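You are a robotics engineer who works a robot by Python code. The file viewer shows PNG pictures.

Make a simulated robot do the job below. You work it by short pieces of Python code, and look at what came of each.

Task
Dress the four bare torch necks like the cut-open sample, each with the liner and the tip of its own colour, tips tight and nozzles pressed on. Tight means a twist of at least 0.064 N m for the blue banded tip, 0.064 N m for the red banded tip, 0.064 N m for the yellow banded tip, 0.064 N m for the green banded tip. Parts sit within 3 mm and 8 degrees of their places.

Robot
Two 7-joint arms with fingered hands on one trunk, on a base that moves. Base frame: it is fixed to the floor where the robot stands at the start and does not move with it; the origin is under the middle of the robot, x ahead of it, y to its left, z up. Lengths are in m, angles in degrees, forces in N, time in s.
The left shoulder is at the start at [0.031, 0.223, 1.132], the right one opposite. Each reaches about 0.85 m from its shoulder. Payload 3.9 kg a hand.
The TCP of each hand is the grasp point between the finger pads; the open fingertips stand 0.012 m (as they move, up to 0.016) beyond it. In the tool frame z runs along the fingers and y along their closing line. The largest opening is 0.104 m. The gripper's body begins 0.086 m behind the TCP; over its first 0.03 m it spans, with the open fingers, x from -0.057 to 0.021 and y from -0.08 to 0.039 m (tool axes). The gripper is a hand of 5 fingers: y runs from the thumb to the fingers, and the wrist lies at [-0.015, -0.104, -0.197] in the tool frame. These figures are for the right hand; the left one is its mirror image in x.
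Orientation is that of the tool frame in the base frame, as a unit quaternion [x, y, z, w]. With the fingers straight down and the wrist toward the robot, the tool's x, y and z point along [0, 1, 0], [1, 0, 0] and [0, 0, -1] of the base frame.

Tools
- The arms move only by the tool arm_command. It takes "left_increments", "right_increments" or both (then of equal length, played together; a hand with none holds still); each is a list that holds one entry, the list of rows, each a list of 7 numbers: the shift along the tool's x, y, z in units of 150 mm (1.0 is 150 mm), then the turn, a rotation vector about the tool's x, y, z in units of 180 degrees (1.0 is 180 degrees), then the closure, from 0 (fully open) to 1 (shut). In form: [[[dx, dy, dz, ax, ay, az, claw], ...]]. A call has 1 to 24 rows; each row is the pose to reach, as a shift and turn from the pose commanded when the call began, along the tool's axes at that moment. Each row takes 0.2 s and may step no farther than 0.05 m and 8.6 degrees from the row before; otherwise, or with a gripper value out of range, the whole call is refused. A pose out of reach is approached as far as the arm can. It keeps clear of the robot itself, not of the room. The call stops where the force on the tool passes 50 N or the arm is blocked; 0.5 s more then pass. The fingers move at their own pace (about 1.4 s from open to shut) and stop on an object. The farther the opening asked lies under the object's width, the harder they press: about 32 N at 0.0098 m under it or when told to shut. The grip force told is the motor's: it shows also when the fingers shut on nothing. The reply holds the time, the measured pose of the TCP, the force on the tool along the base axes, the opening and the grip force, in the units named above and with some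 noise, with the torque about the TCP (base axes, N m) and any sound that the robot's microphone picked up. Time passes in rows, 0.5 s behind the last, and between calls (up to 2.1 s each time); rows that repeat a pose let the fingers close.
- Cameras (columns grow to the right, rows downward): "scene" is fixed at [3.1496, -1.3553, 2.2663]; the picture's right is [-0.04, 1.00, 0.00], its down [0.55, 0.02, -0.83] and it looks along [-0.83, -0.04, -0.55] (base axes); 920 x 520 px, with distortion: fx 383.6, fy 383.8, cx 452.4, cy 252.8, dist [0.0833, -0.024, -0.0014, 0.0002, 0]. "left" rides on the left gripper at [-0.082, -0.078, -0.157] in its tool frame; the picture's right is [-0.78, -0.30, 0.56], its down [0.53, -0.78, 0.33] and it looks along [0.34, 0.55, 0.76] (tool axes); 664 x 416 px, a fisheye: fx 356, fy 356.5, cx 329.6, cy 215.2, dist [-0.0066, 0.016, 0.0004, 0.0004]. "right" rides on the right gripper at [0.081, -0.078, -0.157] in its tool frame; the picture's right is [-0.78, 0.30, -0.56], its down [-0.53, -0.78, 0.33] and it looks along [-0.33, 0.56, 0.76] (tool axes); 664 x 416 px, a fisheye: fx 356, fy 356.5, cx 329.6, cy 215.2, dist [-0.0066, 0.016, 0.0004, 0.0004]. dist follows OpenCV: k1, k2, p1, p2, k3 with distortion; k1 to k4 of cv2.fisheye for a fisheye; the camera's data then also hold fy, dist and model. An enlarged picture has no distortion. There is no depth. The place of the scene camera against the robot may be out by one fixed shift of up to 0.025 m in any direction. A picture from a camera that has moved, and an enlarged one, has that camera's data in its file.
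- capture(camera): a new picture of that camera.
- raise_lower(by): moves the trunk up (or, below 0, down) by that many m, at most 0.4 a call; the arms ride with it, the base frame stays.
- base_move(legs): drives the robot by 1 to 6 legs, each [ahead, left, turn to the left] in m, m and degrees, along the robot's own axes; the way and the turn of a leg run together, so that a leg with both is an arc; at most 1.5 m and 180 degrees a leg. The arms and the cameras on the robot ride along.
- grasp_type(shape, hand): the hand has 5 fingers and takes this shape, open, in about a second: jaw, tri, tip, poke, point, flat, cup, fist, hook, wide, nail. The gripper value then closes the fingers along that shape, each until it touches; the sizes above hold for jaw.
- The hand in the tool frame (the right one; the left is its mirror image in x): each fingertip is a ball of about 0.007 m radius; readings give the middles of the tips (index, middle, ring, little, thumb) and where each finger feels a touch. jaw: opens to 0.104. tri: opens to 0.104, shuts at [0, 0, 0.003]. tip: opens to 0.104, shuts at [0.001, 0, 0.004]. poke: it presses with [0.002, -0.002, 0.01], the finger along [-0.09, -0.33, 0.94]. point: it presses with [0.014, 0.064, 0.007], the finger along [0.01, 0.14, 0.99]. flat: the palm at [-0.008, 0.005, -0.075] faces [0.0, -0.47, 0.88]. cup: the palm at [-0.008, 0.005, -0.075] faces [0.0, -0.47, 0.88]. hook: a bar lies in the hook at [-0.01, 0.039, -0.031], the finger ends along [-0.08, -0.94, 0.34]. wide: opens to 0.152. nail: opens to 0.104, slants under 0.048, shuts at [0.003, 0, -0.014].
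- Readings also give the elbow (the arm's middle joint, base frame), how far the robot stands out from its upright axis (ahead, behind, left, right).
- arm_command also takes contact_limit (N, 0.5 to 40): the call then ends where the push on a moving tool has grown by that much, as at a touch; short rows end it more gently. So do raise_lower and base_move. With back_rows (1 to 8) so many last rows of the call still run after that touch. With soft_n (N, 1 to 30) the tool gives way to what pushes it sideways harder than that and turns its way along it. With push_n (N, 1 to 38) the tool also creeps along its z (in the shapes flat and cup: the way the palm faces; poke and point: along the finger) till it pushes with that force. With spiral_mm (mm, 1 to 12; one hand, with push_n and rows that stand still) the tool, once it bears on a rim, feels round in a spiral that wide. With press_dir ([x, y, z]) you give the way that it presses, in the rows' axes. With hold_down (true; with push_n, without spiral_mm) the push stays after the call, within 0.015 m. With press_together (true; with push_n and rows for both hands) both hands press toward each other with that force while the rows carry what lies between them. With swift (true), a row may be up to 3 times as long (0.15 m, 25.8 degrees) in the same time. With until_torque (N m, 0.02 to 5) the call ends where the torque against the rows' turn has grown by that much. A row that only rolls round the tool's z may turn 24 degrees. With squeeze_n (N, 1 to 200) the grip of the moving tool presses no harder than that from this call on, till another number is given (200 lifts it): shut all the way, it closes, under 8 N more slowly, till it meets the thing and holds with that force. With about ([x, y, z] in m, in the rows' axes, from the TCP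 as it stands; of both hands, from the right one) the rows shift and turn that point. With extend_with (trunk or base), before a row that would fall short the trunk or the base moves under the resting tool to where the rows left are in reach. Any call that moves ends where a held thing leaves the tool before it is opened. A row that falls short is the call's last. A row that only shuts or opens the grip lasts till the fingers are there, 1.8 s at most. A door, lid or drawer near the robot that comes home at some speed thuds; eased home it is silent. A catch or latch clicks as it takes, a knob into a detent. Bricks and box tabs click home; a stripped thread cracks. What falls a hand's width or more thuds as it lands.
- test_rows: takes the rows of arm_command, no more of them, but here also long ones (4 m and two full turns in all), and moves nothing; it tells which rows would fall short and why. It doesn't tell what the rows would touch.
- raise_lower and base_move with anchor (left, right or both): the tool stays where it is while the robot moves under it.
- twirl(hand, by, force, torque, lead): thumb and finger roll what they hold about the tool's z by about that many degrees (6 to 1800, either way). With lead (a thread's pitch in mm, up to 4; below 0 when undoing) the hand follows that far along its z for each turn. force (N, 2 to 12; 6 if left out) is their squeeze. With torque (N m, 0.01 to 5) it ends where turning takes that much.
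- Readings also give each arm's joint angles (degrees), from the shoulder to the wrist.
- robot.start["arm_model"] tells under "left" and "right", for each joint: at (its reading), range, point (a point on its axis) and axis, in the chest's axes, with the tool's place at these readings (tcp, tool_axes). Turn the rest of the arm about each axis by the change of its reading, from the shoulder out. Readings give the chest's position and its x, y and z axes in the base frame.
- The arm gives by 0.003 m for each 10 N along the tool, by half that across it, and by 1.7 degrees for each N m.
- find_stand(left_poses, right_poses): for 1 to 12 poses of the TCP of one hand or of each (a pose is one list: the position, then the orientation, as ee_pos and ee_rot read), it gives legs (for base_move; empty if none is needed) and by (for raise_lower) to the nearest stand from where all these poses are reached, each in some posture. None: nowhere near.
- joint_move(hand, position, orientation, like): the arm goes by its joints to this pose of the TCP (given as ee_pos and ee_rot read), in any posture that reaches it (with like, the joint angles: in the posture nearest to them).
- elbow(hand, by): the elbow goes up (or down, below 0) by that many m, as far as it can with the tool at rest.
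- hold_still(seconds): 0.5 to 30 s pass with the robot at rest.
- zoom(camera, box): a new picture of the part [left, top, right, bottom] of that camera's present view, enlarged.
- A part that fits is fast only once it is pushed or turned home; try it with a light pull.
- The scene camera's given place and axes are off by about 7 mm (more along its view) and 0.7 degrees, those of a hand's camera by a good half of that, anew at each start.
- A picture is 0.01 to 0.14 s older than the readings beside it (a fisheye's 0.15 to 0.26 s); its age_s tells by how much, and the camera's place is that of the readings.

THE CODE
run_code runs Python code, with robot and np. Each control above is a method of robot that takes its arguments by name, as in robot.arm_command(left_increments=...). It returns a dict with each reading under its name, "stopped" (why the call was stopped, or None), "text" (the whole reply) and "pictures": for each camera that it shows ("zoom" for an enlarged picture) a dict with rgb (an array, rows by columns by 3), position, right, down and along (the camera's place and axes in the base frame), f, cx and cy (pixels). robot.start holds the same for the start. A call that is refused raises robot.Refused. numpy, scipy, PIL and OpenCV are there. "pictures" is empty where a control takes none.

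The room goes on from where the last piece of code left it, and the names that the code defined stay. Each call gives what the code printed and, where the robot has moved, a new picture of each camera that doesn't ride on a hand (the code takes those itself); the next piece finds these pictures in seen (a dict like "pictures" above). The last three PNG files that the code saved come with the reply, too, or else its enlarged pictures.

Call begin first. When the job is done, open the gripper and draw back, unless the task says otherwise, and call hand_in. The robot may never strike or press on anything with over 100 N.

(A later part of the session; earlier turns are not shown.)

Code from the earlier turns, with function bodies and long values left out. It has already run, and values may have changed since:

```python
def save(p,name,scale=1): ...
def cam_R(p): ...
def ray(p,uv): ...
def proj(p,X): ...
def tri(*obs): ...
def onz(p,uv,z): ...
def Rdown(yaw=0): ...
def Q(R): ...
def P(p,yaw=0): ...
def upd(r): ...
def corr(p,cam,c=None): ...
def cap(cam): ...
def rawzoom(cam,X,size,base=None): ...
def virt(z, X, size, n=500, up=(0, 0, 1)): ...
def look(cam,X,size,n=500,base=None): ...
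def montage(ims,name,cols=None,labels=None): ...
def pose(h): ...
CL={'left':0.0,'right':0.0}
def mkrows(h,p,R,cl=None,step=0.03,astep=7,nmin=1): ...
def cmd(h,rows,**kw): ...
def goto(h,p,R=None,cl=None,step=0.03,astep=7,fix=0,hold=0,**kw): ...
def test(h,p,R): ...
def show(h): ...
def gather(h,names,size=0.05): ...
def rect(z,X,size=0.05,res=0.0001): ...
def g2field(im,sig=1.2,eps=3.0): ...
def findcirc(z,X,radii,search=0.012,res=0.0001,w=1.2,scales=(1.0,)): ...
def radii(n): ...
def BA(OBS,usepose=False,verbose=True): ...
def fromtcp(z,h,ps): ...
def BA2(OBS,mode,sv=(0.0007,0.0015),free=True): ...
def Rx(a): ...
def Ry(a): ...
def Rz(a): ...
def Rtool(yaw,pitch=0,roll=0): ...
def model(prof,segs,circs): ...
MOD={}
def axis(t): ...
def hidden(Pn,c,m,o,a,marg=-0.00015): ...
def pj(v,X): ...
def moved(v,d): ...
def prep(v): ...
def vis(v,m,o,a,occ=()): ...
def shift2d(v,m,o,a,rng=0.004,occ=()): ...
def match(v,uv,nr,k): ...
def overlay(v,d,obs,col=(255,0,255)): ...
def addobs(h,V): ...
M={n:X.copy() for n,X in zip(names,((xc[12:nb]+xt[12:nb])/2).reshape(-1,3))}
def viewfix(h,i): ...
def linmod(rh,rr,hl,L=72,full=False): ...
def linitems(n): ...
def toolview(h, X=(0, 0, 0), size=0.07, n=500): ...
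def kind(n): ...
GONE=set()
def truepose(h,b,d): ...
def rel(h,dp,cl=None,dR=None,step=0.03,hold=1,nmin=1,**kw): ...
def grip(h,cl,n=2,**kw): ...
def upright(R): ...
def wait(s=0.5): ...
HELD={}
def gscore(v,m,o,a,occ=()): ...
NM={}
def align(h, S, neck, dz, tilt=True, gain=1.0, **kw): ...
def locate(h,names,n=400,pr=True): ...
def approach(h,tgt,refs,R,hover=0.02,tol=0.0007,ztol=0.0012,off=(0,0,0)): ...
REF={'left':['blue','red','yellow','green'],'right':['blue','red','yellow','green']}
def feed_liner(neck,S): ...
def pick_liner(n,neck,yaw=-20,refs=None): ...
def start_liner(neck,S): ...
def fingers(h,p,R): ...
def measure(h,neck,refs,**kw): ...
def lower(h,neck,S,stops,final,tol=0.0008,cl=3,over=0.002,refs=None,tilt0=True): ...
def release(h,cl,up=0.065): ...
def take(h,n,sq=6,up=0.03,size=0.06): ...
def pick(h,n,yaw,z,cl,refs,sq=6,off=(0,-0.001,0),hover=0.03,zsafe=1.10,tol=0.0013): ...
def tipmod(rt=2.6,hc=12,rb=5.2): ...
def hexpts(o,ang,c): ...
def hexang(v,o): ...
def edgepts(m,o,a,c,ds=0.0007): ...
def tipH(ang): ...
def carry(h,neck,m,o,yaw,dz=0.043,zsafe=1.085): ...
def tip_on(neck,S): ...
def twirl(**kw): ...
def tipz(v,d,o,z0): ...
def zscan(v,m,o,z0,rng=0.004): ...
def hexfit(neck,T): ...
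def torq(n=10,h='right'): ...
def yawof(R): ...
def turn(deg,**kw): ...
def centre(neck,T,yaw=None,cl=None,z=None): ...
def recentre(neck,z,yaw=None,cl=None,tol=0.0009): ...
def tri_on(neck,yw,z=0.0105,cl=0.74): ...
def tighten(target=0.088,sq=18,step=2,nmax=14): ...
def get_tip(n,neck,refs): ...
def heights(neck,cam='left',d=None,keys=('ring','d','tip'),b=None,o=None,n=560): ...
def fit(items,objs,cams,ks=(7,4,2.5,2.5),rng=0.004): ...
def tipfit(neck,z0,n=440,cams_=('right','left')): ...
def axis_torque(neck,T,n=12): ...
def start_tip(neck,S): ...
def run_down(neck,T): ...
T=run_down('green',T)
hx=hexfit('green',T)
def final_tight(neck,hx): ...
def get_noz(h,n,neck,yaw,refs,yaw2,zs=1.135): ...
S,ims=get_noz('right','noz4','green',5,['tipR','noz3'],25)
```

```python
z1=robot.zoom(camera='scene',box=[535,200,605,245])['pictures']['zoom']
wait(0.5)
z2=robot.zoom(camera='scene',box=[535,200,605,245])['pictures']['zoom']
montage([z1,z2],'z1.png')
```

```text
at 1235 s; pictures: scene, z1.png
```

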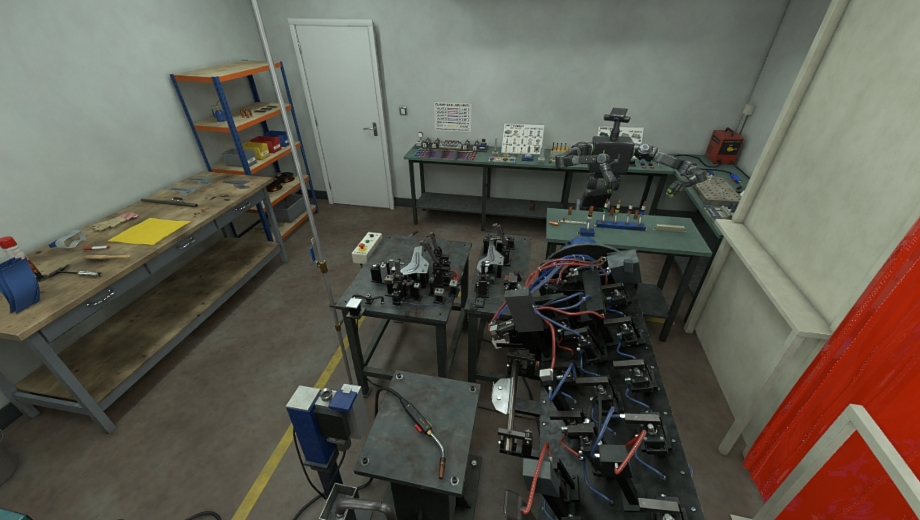

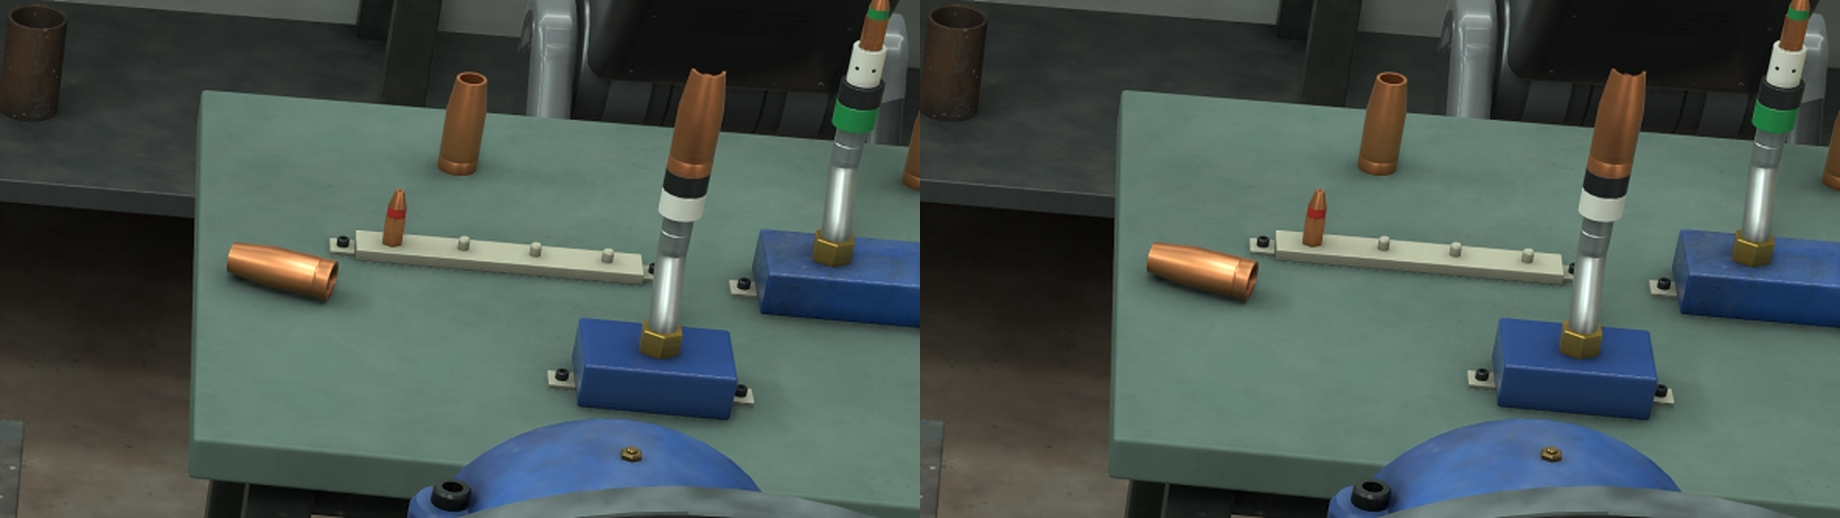

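```python
r=upd(robot.grasp_type(shape='tip',hand='right')); CL['right']=0
def get_tip(n,neck,refs):
    L=pick('right',n,20,0.878,0.77,refs,off=(0.0005,0,0),hover=0.035,zsafe=1.105,tol=0.0008)
    r=grip('right',1.0,3,squeeze_n=8); print(r.get('right_touch'),r['right_finger_force'],r['right_width'],r['right_mean force'])
    ims=[look('right',M[n]-[0,0,0.02],0.06,440)]
    r=rel('right',(0,0,0.03),step=0.004); GONE.add(n); print(r.get('right_touch')); assert r.get('right_touch') and not r['stopped']
    S=carry('right',neck,tipH(20),[0.0005,0,-0.0185],20,dz=0.046,zsafe=1.105)
    return S,ims+S['ims']
S,ims=get_tip('tipR','red',['noz3','green']); montage(ims,'z1.png')
if min(S['q'])>0.4 and np.hypot(*S['a'][:2])<0.1:
    T,ims=start_tip('red',S); montage(ims,'z2.png')
```

```text
locate right [('tipR', 0.38), ('noz3', 0.78)] d [ 0.3  1.  -0.8] true [ 0.5603 -0.6452  0.9135] ax [-0.24  0.01]
Traceback (most recent call last):
  File "code84", line 10, in <module>
    S,ims=get_tip('tipR','red',['noz3','green']); montage(ims,'z1.png')
          ~~~~~~~^^^^^^^^^^^^^^^^^^^^^^^^^^^^^^^
  File "code84", line 4, in get_tip
    L=pick('right',n,20,0.878,0.77,refs,off=(0.0005,0,0),hover=0.035,zsafe=1.105,tol=0.0008)
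  File "code53", line 9, in pick
    L=approach(h,tg,[n]+refs,R_,hover=hover,tol=tol,ztol=0.001,off=off); show(h); print(ST['r'].get(h+'_touch'))
  File "code32", line 21, in approach
    assert L['q'][refs[0]]>0.45
           ^^^^^^^^^^^^^^^^^^^^
AssertionError
at 1244 s; pictures: scene, 3524_zoom.png, 3525_zoom.png
```

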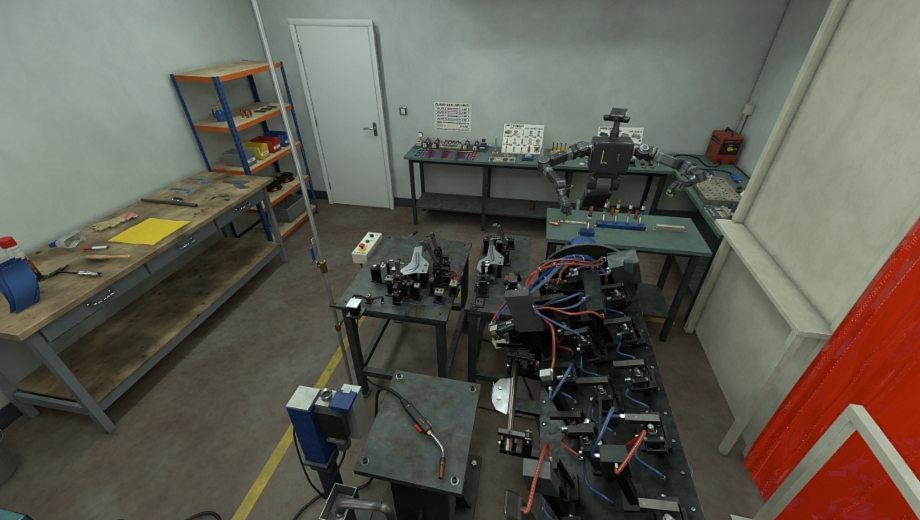

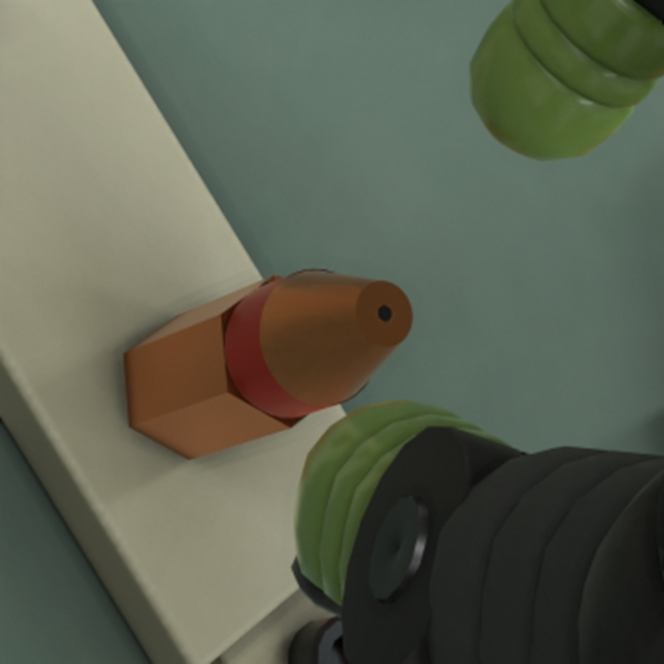

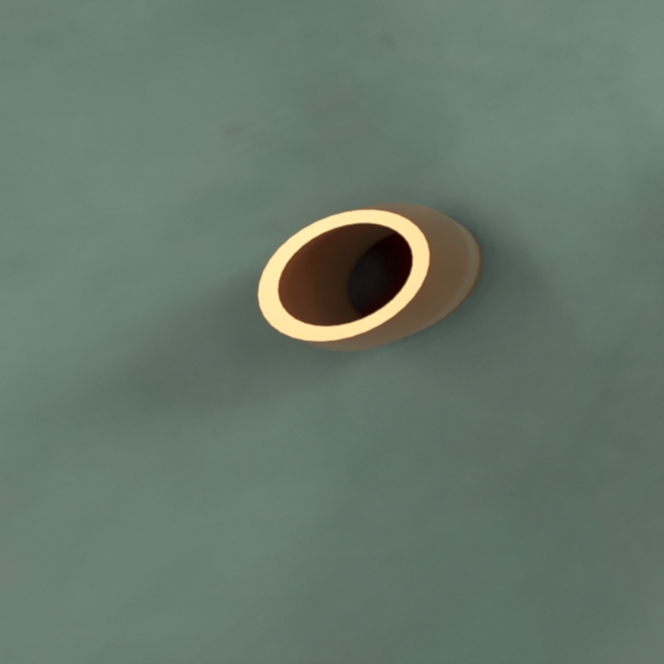

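```python
m=tipH(21); m['circs']=[(0,0.003,'full'),(0,0.00075,'full'),(-0.018,0.0061,'front')]; NM['tipR']=m
L=locate('right',['tipR','noz3']); montage(L['ims'],'z1.png')
```

```text
locate right [('tipR', 0.74), ('noz3', 0.78)] d [-0.1  0.8  1.4] true [ 0.5605 -0.6455  0.9162] ax [ 0.02 -0.05]
at 1244 s; pictures: z1.png
```

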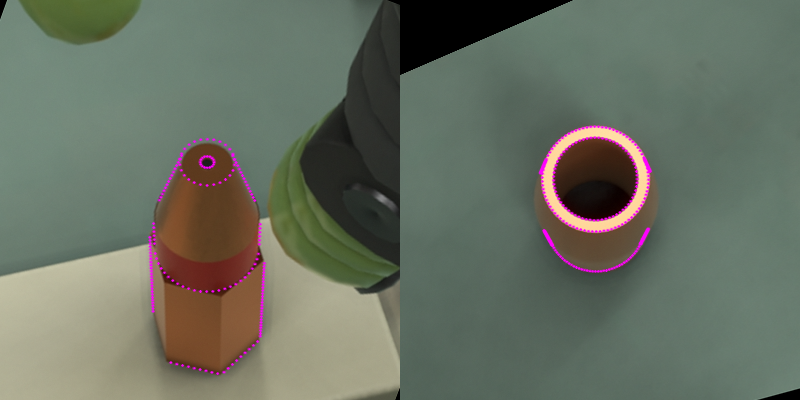

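```python
n='tipR'
L=approach('right',np.array([M[n][0],M[n][1],0.878]),[n,'noz3'],Rdown(20),hover=0.033,tol=0.0008,ztol=0.001,off=(0.0005,0,0))
r=grip('right',1.0,3,squeeze_n=8); print(r.get('right_touch'),r['right_finger_force'],r['right_width'],r['right_mean force'])
ims=[look('right',M[n]-[0,0,0.02],0.06,440)]
r=rel('right',(0,0,0.03),step=0.004); GONE.add(n); print(r.get('right_touch')); assert r.get('right_touch') and not r['stopped']
S=carry('right','red',tipH(20),[0.0005,0,-0.0185],20,dz=0.046,zsafe=1.105); montage(ims+S['ims'],'z1.png')
if min(S['q'])>0.35 and np.hypot(*S['a'][:2])<0.1:
    T,ims=start_tip('red',S); montage(ims,'z2.png')
```

```text
locate right [('tipR', 0.81), ('noz3', 0.73)] d [-0.9  0.3 -1. ] true [ 0.5598 -0.6468  0.9111] ax [-0.   -0.13]
locate right [('tipR', 0.73), ('noz3', 0.69)] d [-0.8  1.7  3.4] true [ 0.5625 -0.6458  0.882 ] ax [-0.   -0.07]
locate right [('tipR', 0.8), ('noz3', 0.61)] d [ 0.7  0.9 -1.1] true [ 0.5616 -0.6465  0.8765] ax [ 0.   -0.05]
locate right [('tipR', 0.86), ('noz3', 0.52)] d [ 0.4  1.8 -2.3] true [ 0.5604 -0.6466  0.8758] ax [-0.12 -0.03]
locate right [('tipR', 0.81), ('noz3', 0.57)] d [ 0.1  0.  -1.6] true [ 0.5604 -0.6463  0.8785] ax [-0.03 -0.09]
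approach err [ 0.56 -0.16 -0.53]
[[0.0006, 0.0066, 0.0039], None, None, None, [0.0004, -0.0047, 0.0033]] 8.3 0.0099 [-0.08, 0.22, 0.09]
[[0.0004, 0.0067, 0.004], None, None, None, [0.0004, -0.0053, 0.0027]]
right t 1260.6 p [0.6238, -0.2231, 1.0692] q [0.575, 0.818, -0.002, 0.002] F [0.22, -0.05, -0.35] T [0.02, 0.0, -0.01] w 0.0072 g 8.4 J [88.3, 7.6, -79.3, 80.6, 59.4, -73.6, 46.6]
refs [('r', 'red', 0.72), ('r', 'blue', 0.68), ('r', 'yellow', 0.75), ('l', 'red', 0.83), ('l', 'blue', 0.8), ('l', 'yellow', 0.73), ('l', 'green', 0.74)] held [0.67, 0.69] | bottom-neck [ 0.14  0.54 23.14] tilt [ 1.5 -0.7] | in tool [  0.3   0.9 -17.5] [-1.4  1.3]
refs [('r', 'red', 0.72), ('r', 'blue', 0.68), ('r', 'yellow', 0.76), ('l', 'red', 0.83), ('l', 'blue', 0.8), ('l', 'yellow', 0.73), ('l', 'green', 0.74)] held [0.7, 0.68] | bottom-neck [ 0.14  0.53 23.1 ] tilt [ 1.52 -0.68] | in tool [  0.3   0.9 -17.5] [-1.4  1.4]
refs [('r', 'red', 0.76), ('r', 'blue', 0.74), ('r', 'yellow', 0.75), ('l', 'red', 0.88), ('l', 'blue', 0.82), ('l', 'yellow', 0.69), ('l', 'green', 0.69)] held [0.73, 0.73] | bottom-neck [-0.09 -1.09 19.2 ] tilt [1.55 1.28] | in tool [ -0.3   1.2 -17.2] [-0.4  3. ]
refs [('r', 'red', 0.8), ('r', 'blue', 0.72), ('r', 'yellow', 0.74), ('l', 'red', 0.87), ('l', 'blue', 0.8), ('l', 'yellow', 0.7), ('l', 'green', 0.74)] held [0.68, 0.74] | bottom-neck [-1.24 -0.62 15.35] tilt [1.23 0.34] | in tool [ -0.2   0.7 -16.6] [-1.2  2.4]
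refs [('r', 'red', 0.86), ('r', 'blue', 0.76), ('r', 'yellow', 0.77), ('l', 'red', 0.86), ('l', 'blue', 0.8), ('l', 'yellow', 0.74), ('l', 'green', 0.72)] held [0.8, 0.74] | bottom-neck [-0.29  0.25 13.53] tilt [0.99 0.38] | in tool [ -0.1   0.5 -17.3] [-1.1  2.1]
right t 1263.9 p [0.6234, -0.2229, 1.0519] q [0.576, 0.818, 0.001, 0.014] F [-0.1, -0.4, -0.1] T [-0.03, 0.02, -0.03] w 0.0074 g 7.8 J [86.7, 7.8, -80.7, 82.0, 56.4, -72.4, 48.2]
refs [('r', 'red', 0.94), ('r', 'blue', 0.73), ('r', 'yellow', 0.74), ('l', 'red', 0.89), ('l', 'blue', 0.84), ('l', 'yellow', 0.8), ('l', 'green', 0.72)] held [0.77, 0.71] | bottom-neck [-0.28  0.56  7.06] tilt [1.08 0.39] | in tool [ -0.    0.5 -17.2] [-1.1  2.2]
STOPPED right stopped in row 6 (right hand): the force on the tool changed by as much as was asked; the commanded pose now lies on the row's line, as far along as the tool got
right t 1265.7 p [0.6245, -0.2223, 1.0437] q [0.576, 0.818, 0.001, 0.014] F [-1.3, -2.0, 1.7] T [0.0, -0.02, -0.01] w 0.008 g 8.1 J [85.9, 7.6, -81.0, 81.7, 55.6, -71.9, 48.3]
refs [('r', 'red', 1.0), ('r', 'blue', 0.74), ('r', 'yellow', 0.76), ('l', 'red', 0.93), ('l', 'blue', 0.81), ('l', 'yellow', 0.84), ('l', 'green', 0.72)] held [0.77, 0.7] | bottom-neck [-0.01 -0.05 -2.29] tilt [0.06 0.17] | in tool [ -0.5  -0.4 -17.6] [-1.   1.2]
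twirl {'by': 360, 'force': 5, 'torque': 0.05, 'lead': 1.25} | stopped: None | ['time: 1284.3', 'fingers rolled: 360.0', 'strokes: 9'] [0.01, 0.0, -0.01] 0.0154
tip red top [(34.2, 0.56), (34.3, 0.5)] z -2.7 [0.71, 0.8, 0.75, 0.54, 0.81, 0.69, 0.77, 0.75] | TCP-neck [ 0.7  1.4 16.9] ax [ 1.3 -0.7]
at 1284 s; pictures: scene, z1.png, z2.png
```

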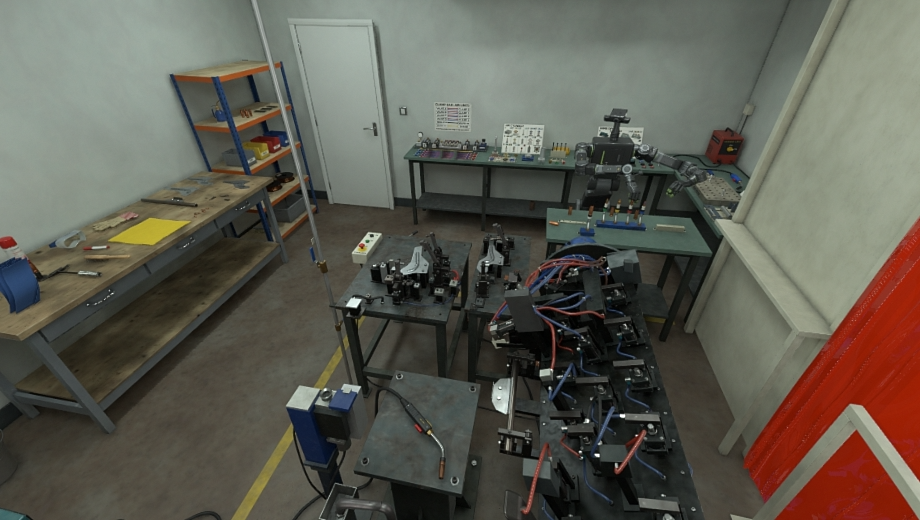

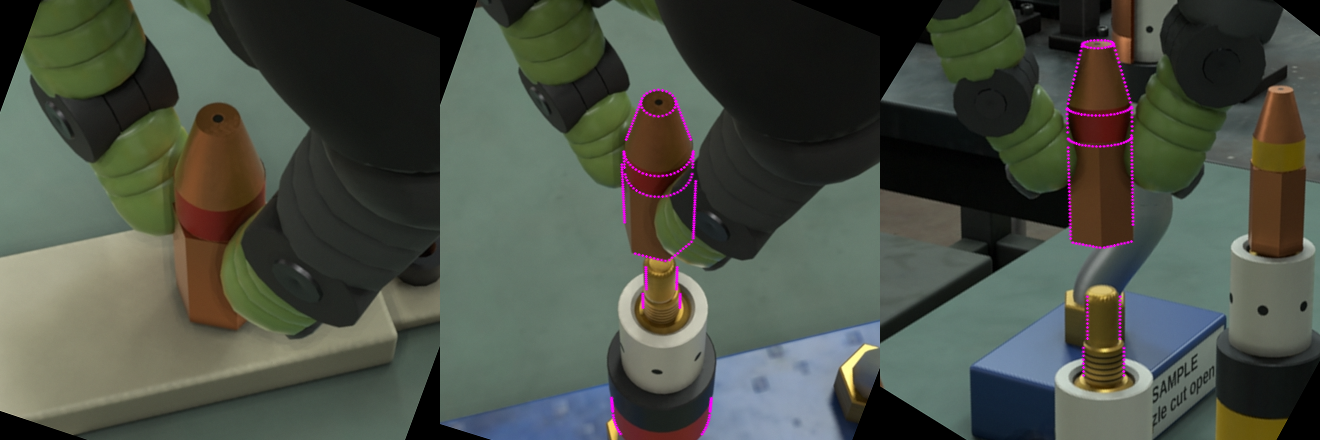

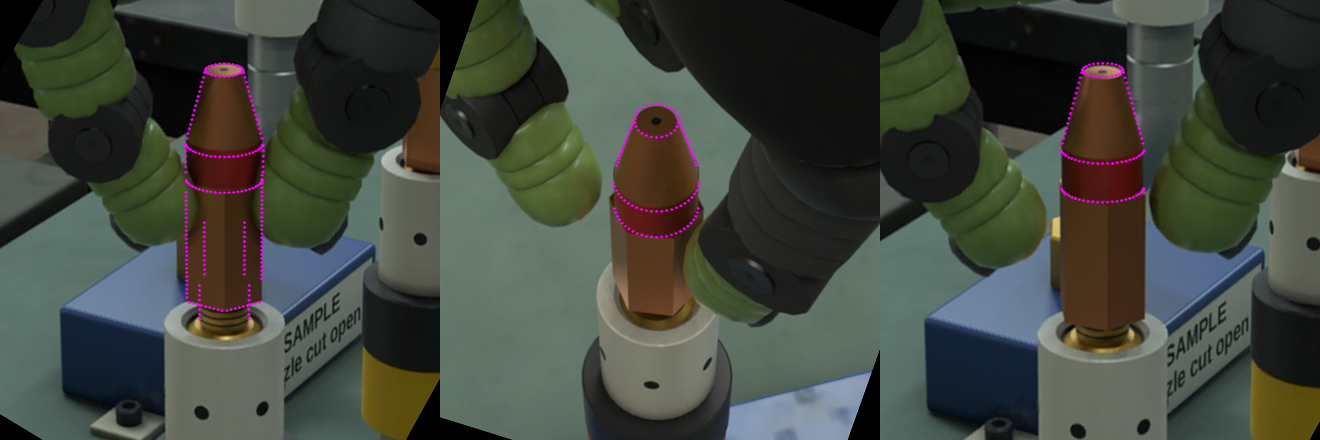

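```python
T=run_down('red',T); ims=T['ims'][1:]; hx=hexfit('red',T); print(hx)
if T['z']<-0.0053:
    tz,im2=final_tight('red',hx[0]); ims+=im2
montage(ims,'z1.png')
```

```text
tip red top [(34.2, 0.57), (34.3, 0.48)] z -2.7 [0.71, 0.81, 0.75, 0.58, 0.82, 0.69, 0.77, 0.76] | TCP-neck [ 0.7  1.4 16.9] ax [ 1.3 -0.7]
tip red top [(34.1, 0.58), (34.0, 0.43)] z -3.0 [0.67, 0.73, 0.72, 0.5, 0.78, 0.71, 0.94, 0.78] | TCP-neck [-0.4 -1.4 13.4] ax [ 0.2 -0.2]
tip red top [(34.0, 0.59), (34.0, 0.42)] z -3.0 [0.73, 0.79, 0.75, 0.52, 0.8, 0.7, 0.92, 0.71] | TCP-neck [-0.2  0.2 14. ] ax [ 0.2 -0.2]
twirl {'by': 650.0, 'force': 5, 'torque': 0.04, 'lead': 1.25} | stopped: None | ['time: 1318.6', 'fingers rolled: 652.0', 'strokes: 15'] [-0.02, -0.01, -0.01] 0.0131
tip red top [(31.4, 0.56), (30.9, 0.46)] z -6.1 [0.71, 0.77, 0.78, 0.5, 0.77, 0.69, 0.83, 0.73] | TCP-neck [-0.5  0.7 12.2] ax [ 0.2 -0.3]
tip red top [(31.4, 0.56), (31.0, 0.46)] z -6.0 [0.71, 0.77, 0.77, 0.57, 0.77, 0.69, 0.83, 0.74] | TCP-neck [-0.5  0.7 12.2] ax [ 0.2 -0.3]
tip red top [(31.0, 0.59), (31.1, 0.39)] z -5.9 [0.72, 0.82, 0.76, 0.54, 0.8, 0.68, 0.91, 0.72] | TCP-neck [1.1 0.5 9.9] ax [ 0.3 -0.2]
tip red top [(31.2, 0.56), (31.2, 0.39)] z -5.8 [0.71, 0.83, 0.77, 0.52, 0.78, 0.71, 0.93, 0.73] | TCP-neck [ 0.3 -0.7  9.7] ax [ 0.3 -0.2]
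twirl {'by': 650.0, 'force': 5, 'torque': 0.04, 'lead': 1.25} | stopped: the twist at the wrist rose to the torque asked for | ['time: 1340.1', 'fingers rolled: 132.0', 'strokes: 3', 'stopped: the twist at the wrist rose to the torque asked for'] [0.0, -0.01, -0.01] 0.032
tip red top [(31.1, 0.61), (30.8, 0.37)] z -6.2 [0.69, 0.67, 0.75, 0.56, 0.79, 0.7, 0.8, 0.73] | TCP-neck [0.4 1.  9.6] ax [0.5 0.2]
(38.5, 2.59)
tip red top [(31.5, 0.63), (30.8, 0.51)] z -6.2 [0.66, 0.74, 0.56, 0.52, 0.47, 0.76, 0.77, 0.72, 0.73] | TCP-neck [ 0.3 -0.8 61.7] ax [-0.   0.1]
tip red top [(31.2, 0.61), (30.6, 0.5)] z -6.4 [0.66, 0.75, 0.69, 0.47, 0.48, 0.78, 0.79, 0.76, 0.72] | TCP-neck [ 0.6  0.  45. ] ax [-0.   0.1]
tip red top [(31.1, 0.52), (31.0, 0.46)] z -6.0 [0.77, 0.76, 0.73, 0.49, 0.78, 0.78, 0.92, 0.72] | TCP-neck [-0.5 -0.4 12.2] ax [-0.   0.2]
tip red top [(31.2, 0.52), (31.0, 0.46)] z -6.0 [0.7, 0.67, 0.65, 0.57, 0.49, 0.77, 0.73, 0.92, 0.74] | TCP-neck [-0.9 -1.1  8.5] ax [-0.   0.2]
tip red top [(31.1, 0.51), (30.7, 0.45)] z -6.3 [0.75, 0.73, 0.73, 0.54, 0.75, 0.74, 0.91, 0.74] | TCP-neck [ 0.3 -2.   7.8] ax [0.  0.2]
tip red top [(30.9, 0.5), (31.1, 0.43)] z -5.9 [0.8, 0.74, 0.74, 0.55, 0.77, 0.79, 0.9, 0.73] | TCP-neck [-0.  -1.  10.1] ax [0.  0.2]
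hex (37.5, 2.24) 45.18924302050216
0 [ 0.     -0.     -0.0133] [-1.2717 -1.2433 -0.1917] [[0.0055, 0.004, 0.0046], [-0.0053, 0.0066, 0.0034], None, None, [0.0001, -0.0035, 0.0034]]
2.5 Tz -0.026 F [-1.3  0.   0.1] [[5.3, 4.5, 2.3], [-5.1, 7.5, 5.1], None, None, [-0.8, -4.3, 3.3]] 10.6 []
5.0 Tz -0.021 F [ 1.  -2.   0.1] [[4.1, 3.8, 4.3], [-4.0, 7.2, 8.8], None, None, [-2.0, -4.1, 3.2]] 14.3 []
7.5 Tz 0.029 F [-1.3  0.8  0.4] [[3.6, 4.2, 2.4], [-6.4, 5.9, 5.6], None, None, [-1.4, -5.2, 1.9]] 10.1 []
10.0 Tz 0.014 F [-2.1 -0.   0. ] [[4.1, 4.4, 4.3], [-6.3, 5.8, 7.0], None, None, [-0.4, -3.9, 2.8]] 15.2 []
12.5 Tz 0.027 F [ 0.4 -0.   0.1] [[3.4, 4.0, 2.5], [-6.1, 5.7, 6.2], None, None, [-1.6, -3.7, 2.8]] 15.3 []
15.0 Tz 0.043 F [ 0.5 -0.9  0.3] [[5.1, 3.8, 3.0], [-4.5, 5.9, 7.2], None, None, [-0.4, -3.3, 3.0]] 12.0 []
17.5 Tz 0.071 F [-1.2  0.1  0.6] [[2.8, 4.4, 2.5], [-5.9, 6.5, 6.8], None, None, [-0.5, -4.2, 3.8]] 14.8 []
20.0 Tz 0.092 F [-1.4  0.5  0.7] [[3.5, 4.8, 2.4], [-6.4, 6.2, 6.4], None, None, [-0.7, -4.3, 2.7]] 15.3 []
  again Tz 0.080
tip red top [(30.9, 0.38), (30.7, 0.41)] z -6.3 [0.75, 0.82, 0.71, 0.53, 0.77, 0.82, 0.61, 0.75] | TCP-neck [-1.7 -0.4 11.6] ax [0.  0.1]
about the axis 0.052 (raw 0.053) F [-1.7  0.2  0.5]
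tip red top [(31.0, 0.56), (30.8, 0.41)] z -6.2 [0.75, 0.72, 0.72, 0.55, 0.75, 0.77, 0.91, 0.73] | TCP-neck [-1.2 -0.  11.4] ax [-0.   0.1]
hex (34.5, 2.55) 25.116457734117787
at 1411 s; pictures: scene, z1.png
```

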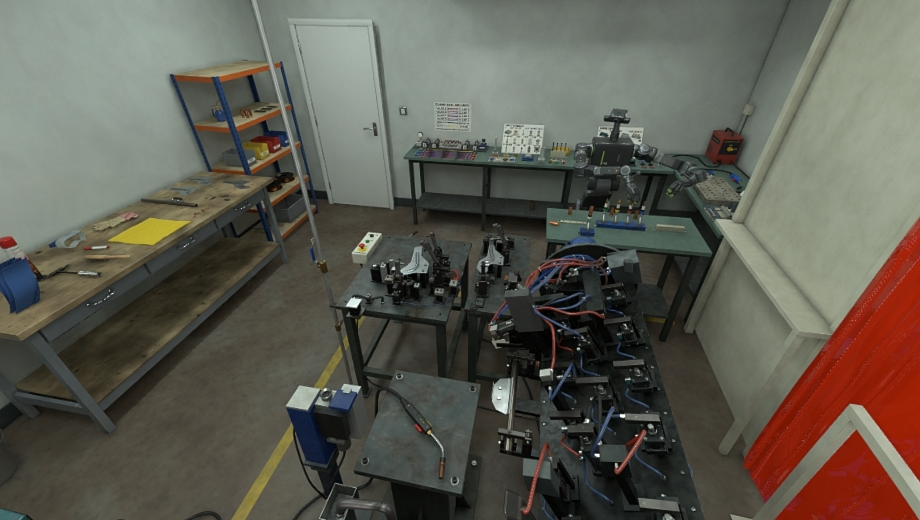

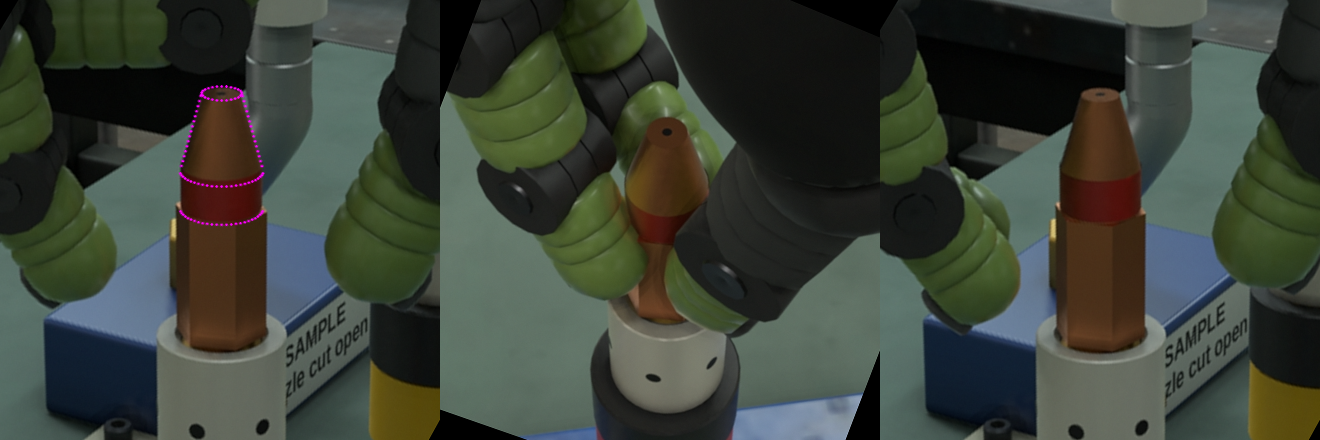

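```python
import io,contextlib
def quiet(f,*a,**k):
    with contextlib.redirect_stdout(io.StringIO()): return f(*a,**k)
def tighten2(neck,target=0.105,sq=17,step=3,nmax=12):
    r=grip('right',1.0,4,squeeze_n=10); r=grip('right',1.0,3,squeeze_n=sq); tot=0; best=0; out=[]
    for i in range(nmax):
        r=turn(step); tot+=step; tq=torq(6); tz=tq[0][2]; out.append(round(float(tz),3)); snd=[l for l in r['text'].split('\n') if 'sound' in l or 'heard' in l]
        if snd: print(snd); break
        if tz>target-0.005:
            t2=torq(8); tz=(t2[0][2]*8+tz*6)/14; out.append(('again',round(float(t2[0][2]),3)))
            if tz>target-0.005: break
        if tz<best-0.05 or np.linalg.norm(tq[2][:2])>9 or r.get('right_touch') is None: print('slip'); break
        best=max(best,tz)
    T=quiet(tipfit,neck,0); e=T['p']-M[neck]; F_=tq[2]
    print(neck,out,'F',np.round(F_,1),'offset',np.round(e[:2]*1000,1),'about the axis %.3f'%(tz+e[0]*F_[1]-e[1]*F_[0]))
    grip('right',0.72,4); wait(0.5); T=quiet(tipfit,neck,0); print('hex',hexfit(neck,T),'z',T['z']); return T
ims=[]
for neck,yw in [('red',44),('blue',42),('green',42)]:
    rel('right',(0,0,0.055),step=0.008,contact_limit=4)
    T=quiet(tri_on,neck,yw); print(neck,'hex before',hexfit(neck,T),np.round((T['p']-M[neck])*1000,1))
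    T=tighten2(neck); ims.append(T['raw'][1])
rel('right',(0,0,0.07),step=0.008,contact_limit=4)
montage(ims,'z1.png')
```

```text
red hex before (34.5, 2.15) [-1.  -0.3  9.4]
red [-0.022, 0.012, 0.023, 0.013, 0.04, 0.073, 0.073, 0.052, 0.09, 0.09, 0.118, ('again', 0.118)] F [-4.  -2.1  0.1] offset [-0.7 -0.9] about the axis 0.116
hex (24.5, 2.61) z -0.005999999999999998
blue hex before (33.0, 2.21) [-0.4 -0.7 10.3]
blue [-0.033, -0.005, 0.018, 0.005, 0.025, 0.047, 0.057, 0.093, 0.085, 0.102, ('again', 0.125)] F [-2.1  0.3  0. ] offset [-1.6 -0.1] about the axis 0.114
hex (28.5, 1.81) z -0.005499999999999998
green hex before (31.5, 2.04) [-0.8 -0.  11.2]
green [-0.007, 0.022, -0.005, 0.018, 0.045, 0.03, 0.068, 0.088, 0.108, ('again', 0.086), 0.115, ('again', 0.114)] F [-6.1 -1.7 -0.1] offset [-2.6 -2.5] about the axis 0.103
hex (27.0, 2.36) z -0.0058999999999999955
at 1591 s; pictures: scene, z1.png
```

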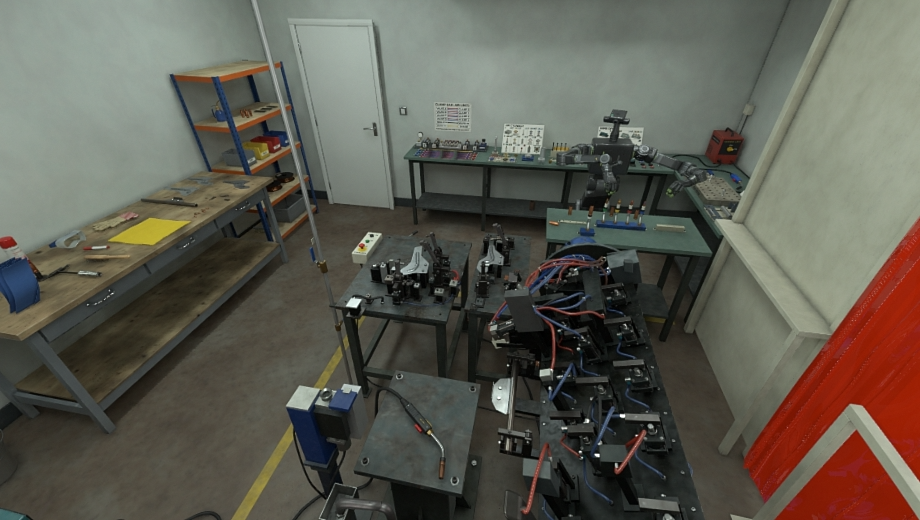

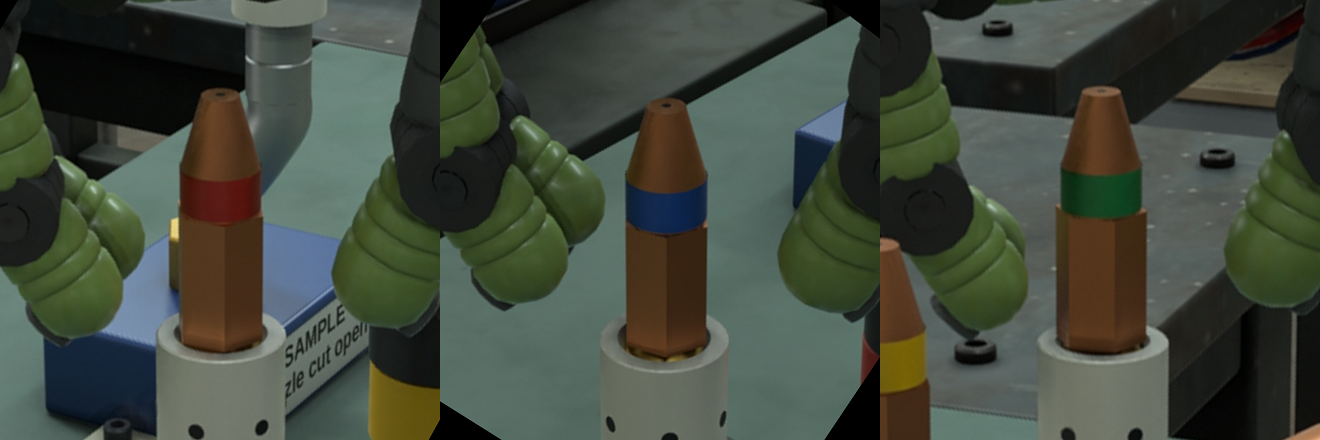

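```python
L=pick('right','noz2',10,0.879,0.62,['noz1','red','yellow'],off=(0,-0.001,0),hover=0.055,zsafe=1.105)
bl=cap('left'); ims=[look('left',M['noz2']-[0,0,0.025],0.11,400,bl)]
r=grip('right',1.0,5,squeeze_n=10); print(r.get('right_touch'),r['right_finger_force'],r['right_width'],r['right_mean force'])
for i in range(2):
    r=wait(1); print(r.get('right_touch'),r['right_finger_force'],r['right_width'],r['right_mean force'])
ims+=[look('left',M['noz2']-[0,0,0.025],0.11,400)]
r=rel('right',(0,0,0.004),step=0.001); print(r.get('right_touch'),r['right_finger_force'],r['right_width'])
ims+=[look('left',M['noz2']-[0,0,0.025],0.11,400)]
for i in range(3):
    r=wait(1); print(r.get('right_touch'),r['right_finger_force'],r['right_width'],r['right_mean force'])
ims+=[look('left',M['noz2']-[0,0,0.025],0.11,400)]
montage(ims,'z1.png')
```

```text
locate right [('noz2', 0.62), ('noz1', 0.51), ('red', 0.55), ('yellow', 0.45)] d [-0.5  1.2  7.1] true [ 0.459  -0.2733  0.9402] ax [-0.25  0.37]
locate right [('noz2', 0.54), ('noz1', 0.73), ('yellow', 0.53)] d [1.1 0.2 2.2] true [ 0.4599 -0.2741  0.8771] ax [-0.11  0.33]
locate right [('noz2', 0.56), ('noz1', 0.68), ('yellow', 0.52)] d [ 1.2 -1.5 -1.8] true [ 0.4594 -0.2738  0.8749] ax [-0.21  0.31]
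locate right [('noz2', 0.56), ('noz1', 0.68), ('yellow', 0.49)] d [ 1.4 -0.8 -3.1] true [ 0.4583 -0.2723  0.877 ] ax [-0.21  0.32]
locate right [('noz2', 0.53), ('noz1', 0.74), ('yellow', 0.45)] d [ 0.   0.5 -1.3] true [ 0.4581 -0.273   0.8803] ax [-0.19  0.35]
locate right [('noz2', 0.56), ('noz1', 0.72), ('yellow', 0.47)] d [ 1.2  0.3 -0.1] true [ 0.459  -0.2736  0.8808] ax [-0.16  0.38]
approach err [-0.15  0.45 -1.78]
right t 1601.8 p [0.4593, -0.2732, 0.8806] q [0.644, 0.765, 0.001, -0.002] F [-0.3, -0.3, -0.3] T [0.01, -0.01, 0.01] w 0.0389 g 0.0 J [79.6, 20.1, -105.4, 117.7, 33.4, -76.6, 92.2]
None
[[0.0059, 0.0101, 0.0045], [-0.0075, 0.0105, 0.0042], None, None, [0.0002, -0.0137, 0.0014]] 9.6 0.0194 [-0.09, -0.12, 0.08]
[[0.0061, 0.0098, 0.0037], [-0.0073, 0.0099, 0.0039], None, None, [0.0006, -0.013, 0.0021]] 9.8 0.0194 [0.01, -0.19, 0.11]
[[0.0054, 0.0099, 0.0042], [-0.007, 0.0103, 0.0046], None, None, [-0.0001, -0.0127, 0.0018]] 10.1 0.0194 [0.19, 0.0, -0.28]
[[0.0061, 0.0101, 0.0037], [-0.0063, 0.0101, 0.0034], None, None, [0.0005, -0.0131, 0.0022]] 10.4 0.0193
[[0.0054, 0.0091, 0.0037], [-0.0073, 0.0096, 0.0042], None, None, [0.0003, -0.0127, 0.0021]] 9.8 0.0193 [0.0, 0.08, -1.09]
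[[0.0057, 0.0099, 0.0039], [-0.0074, 0.0104, 0.0049], None, None, [0.0006, -0.0133, 0.0036]] 9.8 0.018 [0.35, -0.05, -0.66]
[[0.0063, 0.0097, 0.0042], [-0.0074, 0.0101, 0.004], None, None, [-0.0004, -0.0127, 0.0035]] 9.7 0.018 [-0.06, 0.15, -0.92]
at 1611 s; pictures: scene, z1.png
```

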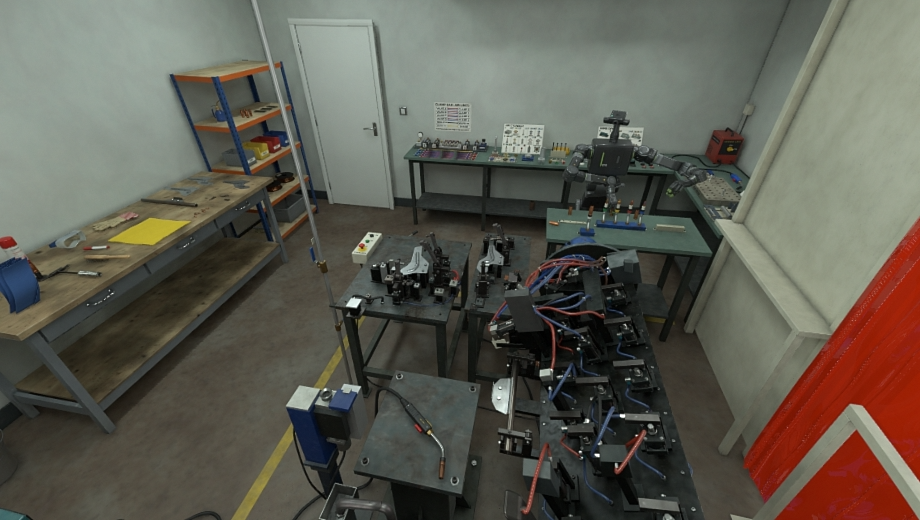

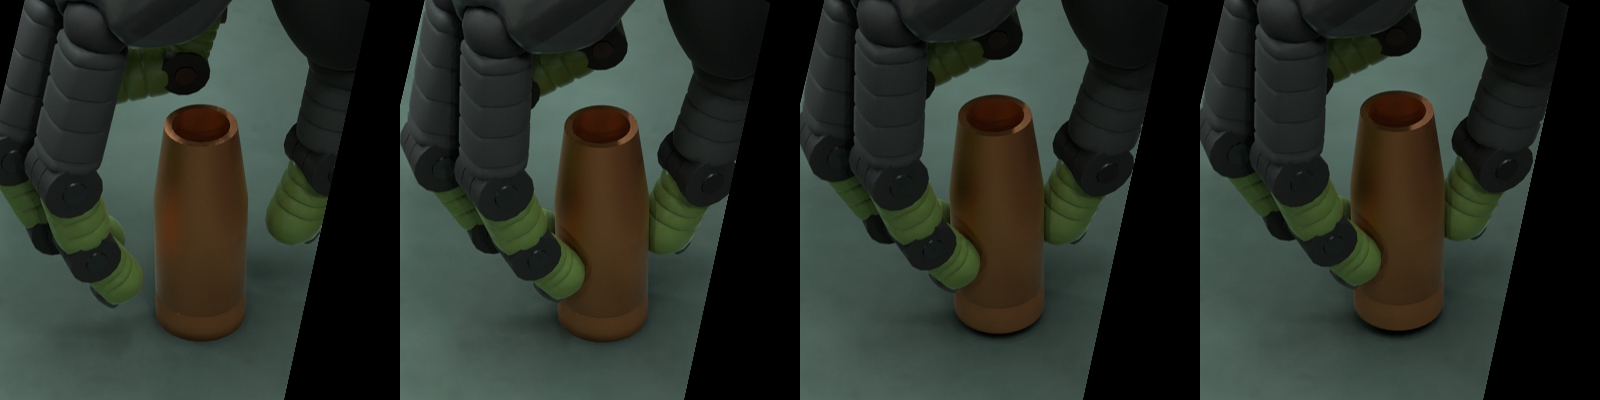

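```python
GONE.add('noz2')
def held_ok(h,r):
    t=r.get(h+'_touch'); ok=(not r['stopped']) and t is not None and t[4] is not None and r[h+'_width']>0.015
    if not ok: print('LOST?',r['stopped'],t,r[h+'_width'])
    return ok
def noz_carry(h,neck,yaw2,o,zs=1.125):
    for dz in (0.008,0.015):
        r=rel(h,(0,0,dz),step=0.003,hold=4); assert held_ok(h,r)
    p,R=pose(h); r=rel(h,(0,0,zs-p[2]),step=0.015); assert held_ok(h,r)
    r=goto(h,[M[neck][0],M[neck][1],zs],Rdown(yaw2),step=0.015,astep=4); assert held_ok(h,r)
    r=rel(h,(0,0,1.102-zs),step=0.006,hold=3); show(h); print(r.get(h+'_touch'))
    HELD[h]=dict(m=MOD['noz'],o=np.array(o),a=np.array([0,0,-1.]))
    S=quiet(measure,h,neck,REF,n=480,size=0.13,coarse=True); S=measure(h,neck,REF,n=480,size=0.13)
    return S
S=noz_carry('right','red',25,[0,-0.001,-0.035]); montage(S['ims'],'z1.png')
```

```text
right t 1622.5 p [0.6249, -0.2218, 1.1016] q [0.537, 0.844, 0.002, 0.001] F [-0.14, -0.02, -1.15] T [0.02, 0.02, 0.0] w 0.0181 g 10.0 J [97.7, 8.4, -83.2, 78.6, 71.4, -69.5, 40.8]
[[0.0067, 0.0104, 0.0036], [-0.0051, 0.0101, 0.004], None, None, [0.0001, -0.0127, 0.0031]]
refs [('r', 'red', 0.7), ('r', 'blue', 0.7), ('r', 'yellow', 0.75), ('l', 'red', 0.8), ('l', 'blue', 0.82), ('l', 'yellow', 0.7), ('l', 'green', 0.72)] held [0.55, 0.53] | bottom-neck [-0.73  1.53 42.54] tilt [1.44 0.09] | in tool [  0.6   0.  -32.1] [-0.5  1.7]
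at 1623 s; pictures: scene, z1.png
```

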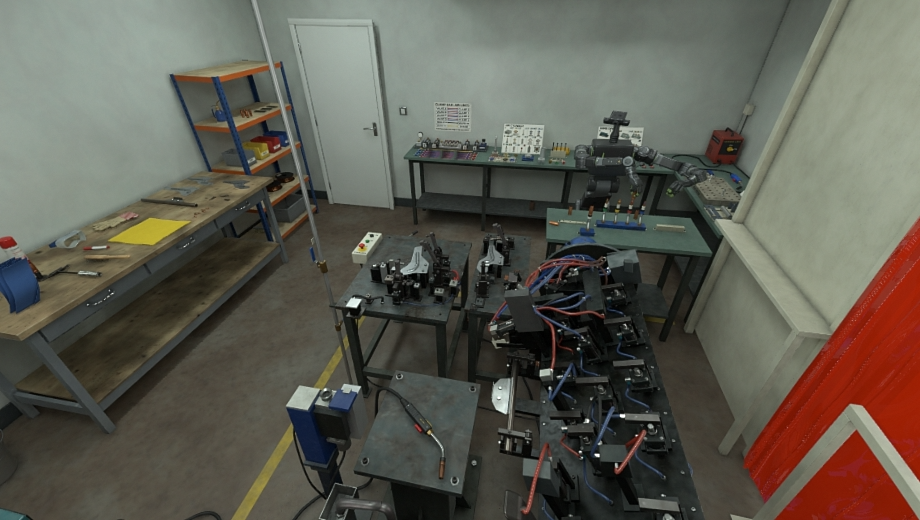

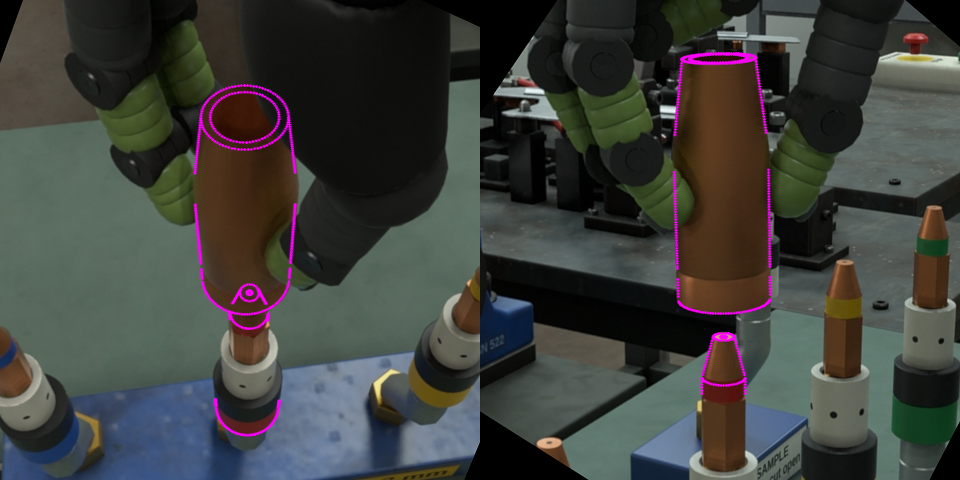

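```python
def noz_down(h,neck,S,tilt=True):
    kw=dict(n=480,size=0.11)
    r=align(h,S,neck,0.022,tilt=tilt and np.hypot(*S['a'][:2])>0.02); S=measure(h,neck,REF,**kw)
    r=align(h,S,neck,-0.003,tilt=False,contact_limit=4); S=measure(h,neck,REF,**kw)
    for i in range(2):
        e=S['bot']-M[neck]
        if np.hypot(*e[:2])<0.0007: break
        r=rel(h,[-e[0]*0.8,-e[1]*0.8,-0.0005],hold=1); S=measure(h,neck,REF,**kw)
    e=S['bot']-M[neck]
    r=rel(h,[-e[0]*0.5,-e[1]*0.5,-0.034-e[2]],step=0.003,contact_limit=4,hold=2); show(h); S=measure(h,neck,REF,**kw)
    return S
S=noz_down('right','red',S); montage(S['ims']+S['raw'][1:],'z1.png')
```

```text
refs [('r', 'red', 0.99), ('r', 'blue', 0.69), ('r', 'yellow', 0.75), ('l', 'red', 0.81), ('l', 'blue', 0.8), ('l', 'yellow', 0.64), ('l', 'green', 0.75)] held [0.48, 0.52] | bottom-neck [-0.62 -0.49 23.28] tilt [0.33 0.14] | in tool [  0.6  -0.  -31.8] [-0.6  1.9]
refs [('r', 'red', 0.99), ('r', 'blue', 0.72), ('r', 'yellow', 0.76), ('l', 'red', 1.0), ('l', 'blue', 0.82), ('l', 'yellow', 0.87), ('l', 'green', 0.74)] held [0.36, 0.72] | bottom-neck [-1.26  0.08 -1.7 ] tilt [ 0.78 -0.24] | in tool [ -0.2   0.4 -31.5] [-1.3  2.3]
refs [('r', 'red', 0.99), ('r', 'blue', 0.71), ('r', 'yellow', 0.8), ('l', 'red', 1.0), ('l', 'blue', 0.8), ('l', 'yellow', 0.81), ('l', 'green', 0.72)] held [0.64, 0.69] | bottom-neck [ 0.17  0.25 -3.65] tilt [ 0.69 -0.26] | in tool [  0.2   0.2 -32.3] [-1.2  2.2]
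STOPPED right stopped in row 8 (right hand): the force on the tool changed by as much as was asked; the commanded pose now lies on the row's line, as far along as the tool got
right t 1628.4 p [0.6245, -0.2231, 1.0426] q [0.536, 0.844, 0.009, 0.012] F [-0.1, 0.6, -1.5] T [-0.04, -0.01, -0.01] w 0.0182 g 9.9 J [91.1, 9.7, -86.9, 82.1, 63.2, -64.4, 44.9]
refs [('r', 'red', 1.0), ('r', 'blue', 0.75), ('r', 'yellow', 0.75), ('l', 'red', 1.0), ('l', 'blue', 0.8), ('l', 'yellow', 0.86), ('l', 'green', 0.72)] held [0.61, 0.64] | bottom-neck [ -0.04   0.28 -17.63] tilt [0.75 0.61] | in tool [  1.4   0.4 -32.5] [-0.4  2.6]
at 1628 s; pictures: scene, z1.png
```

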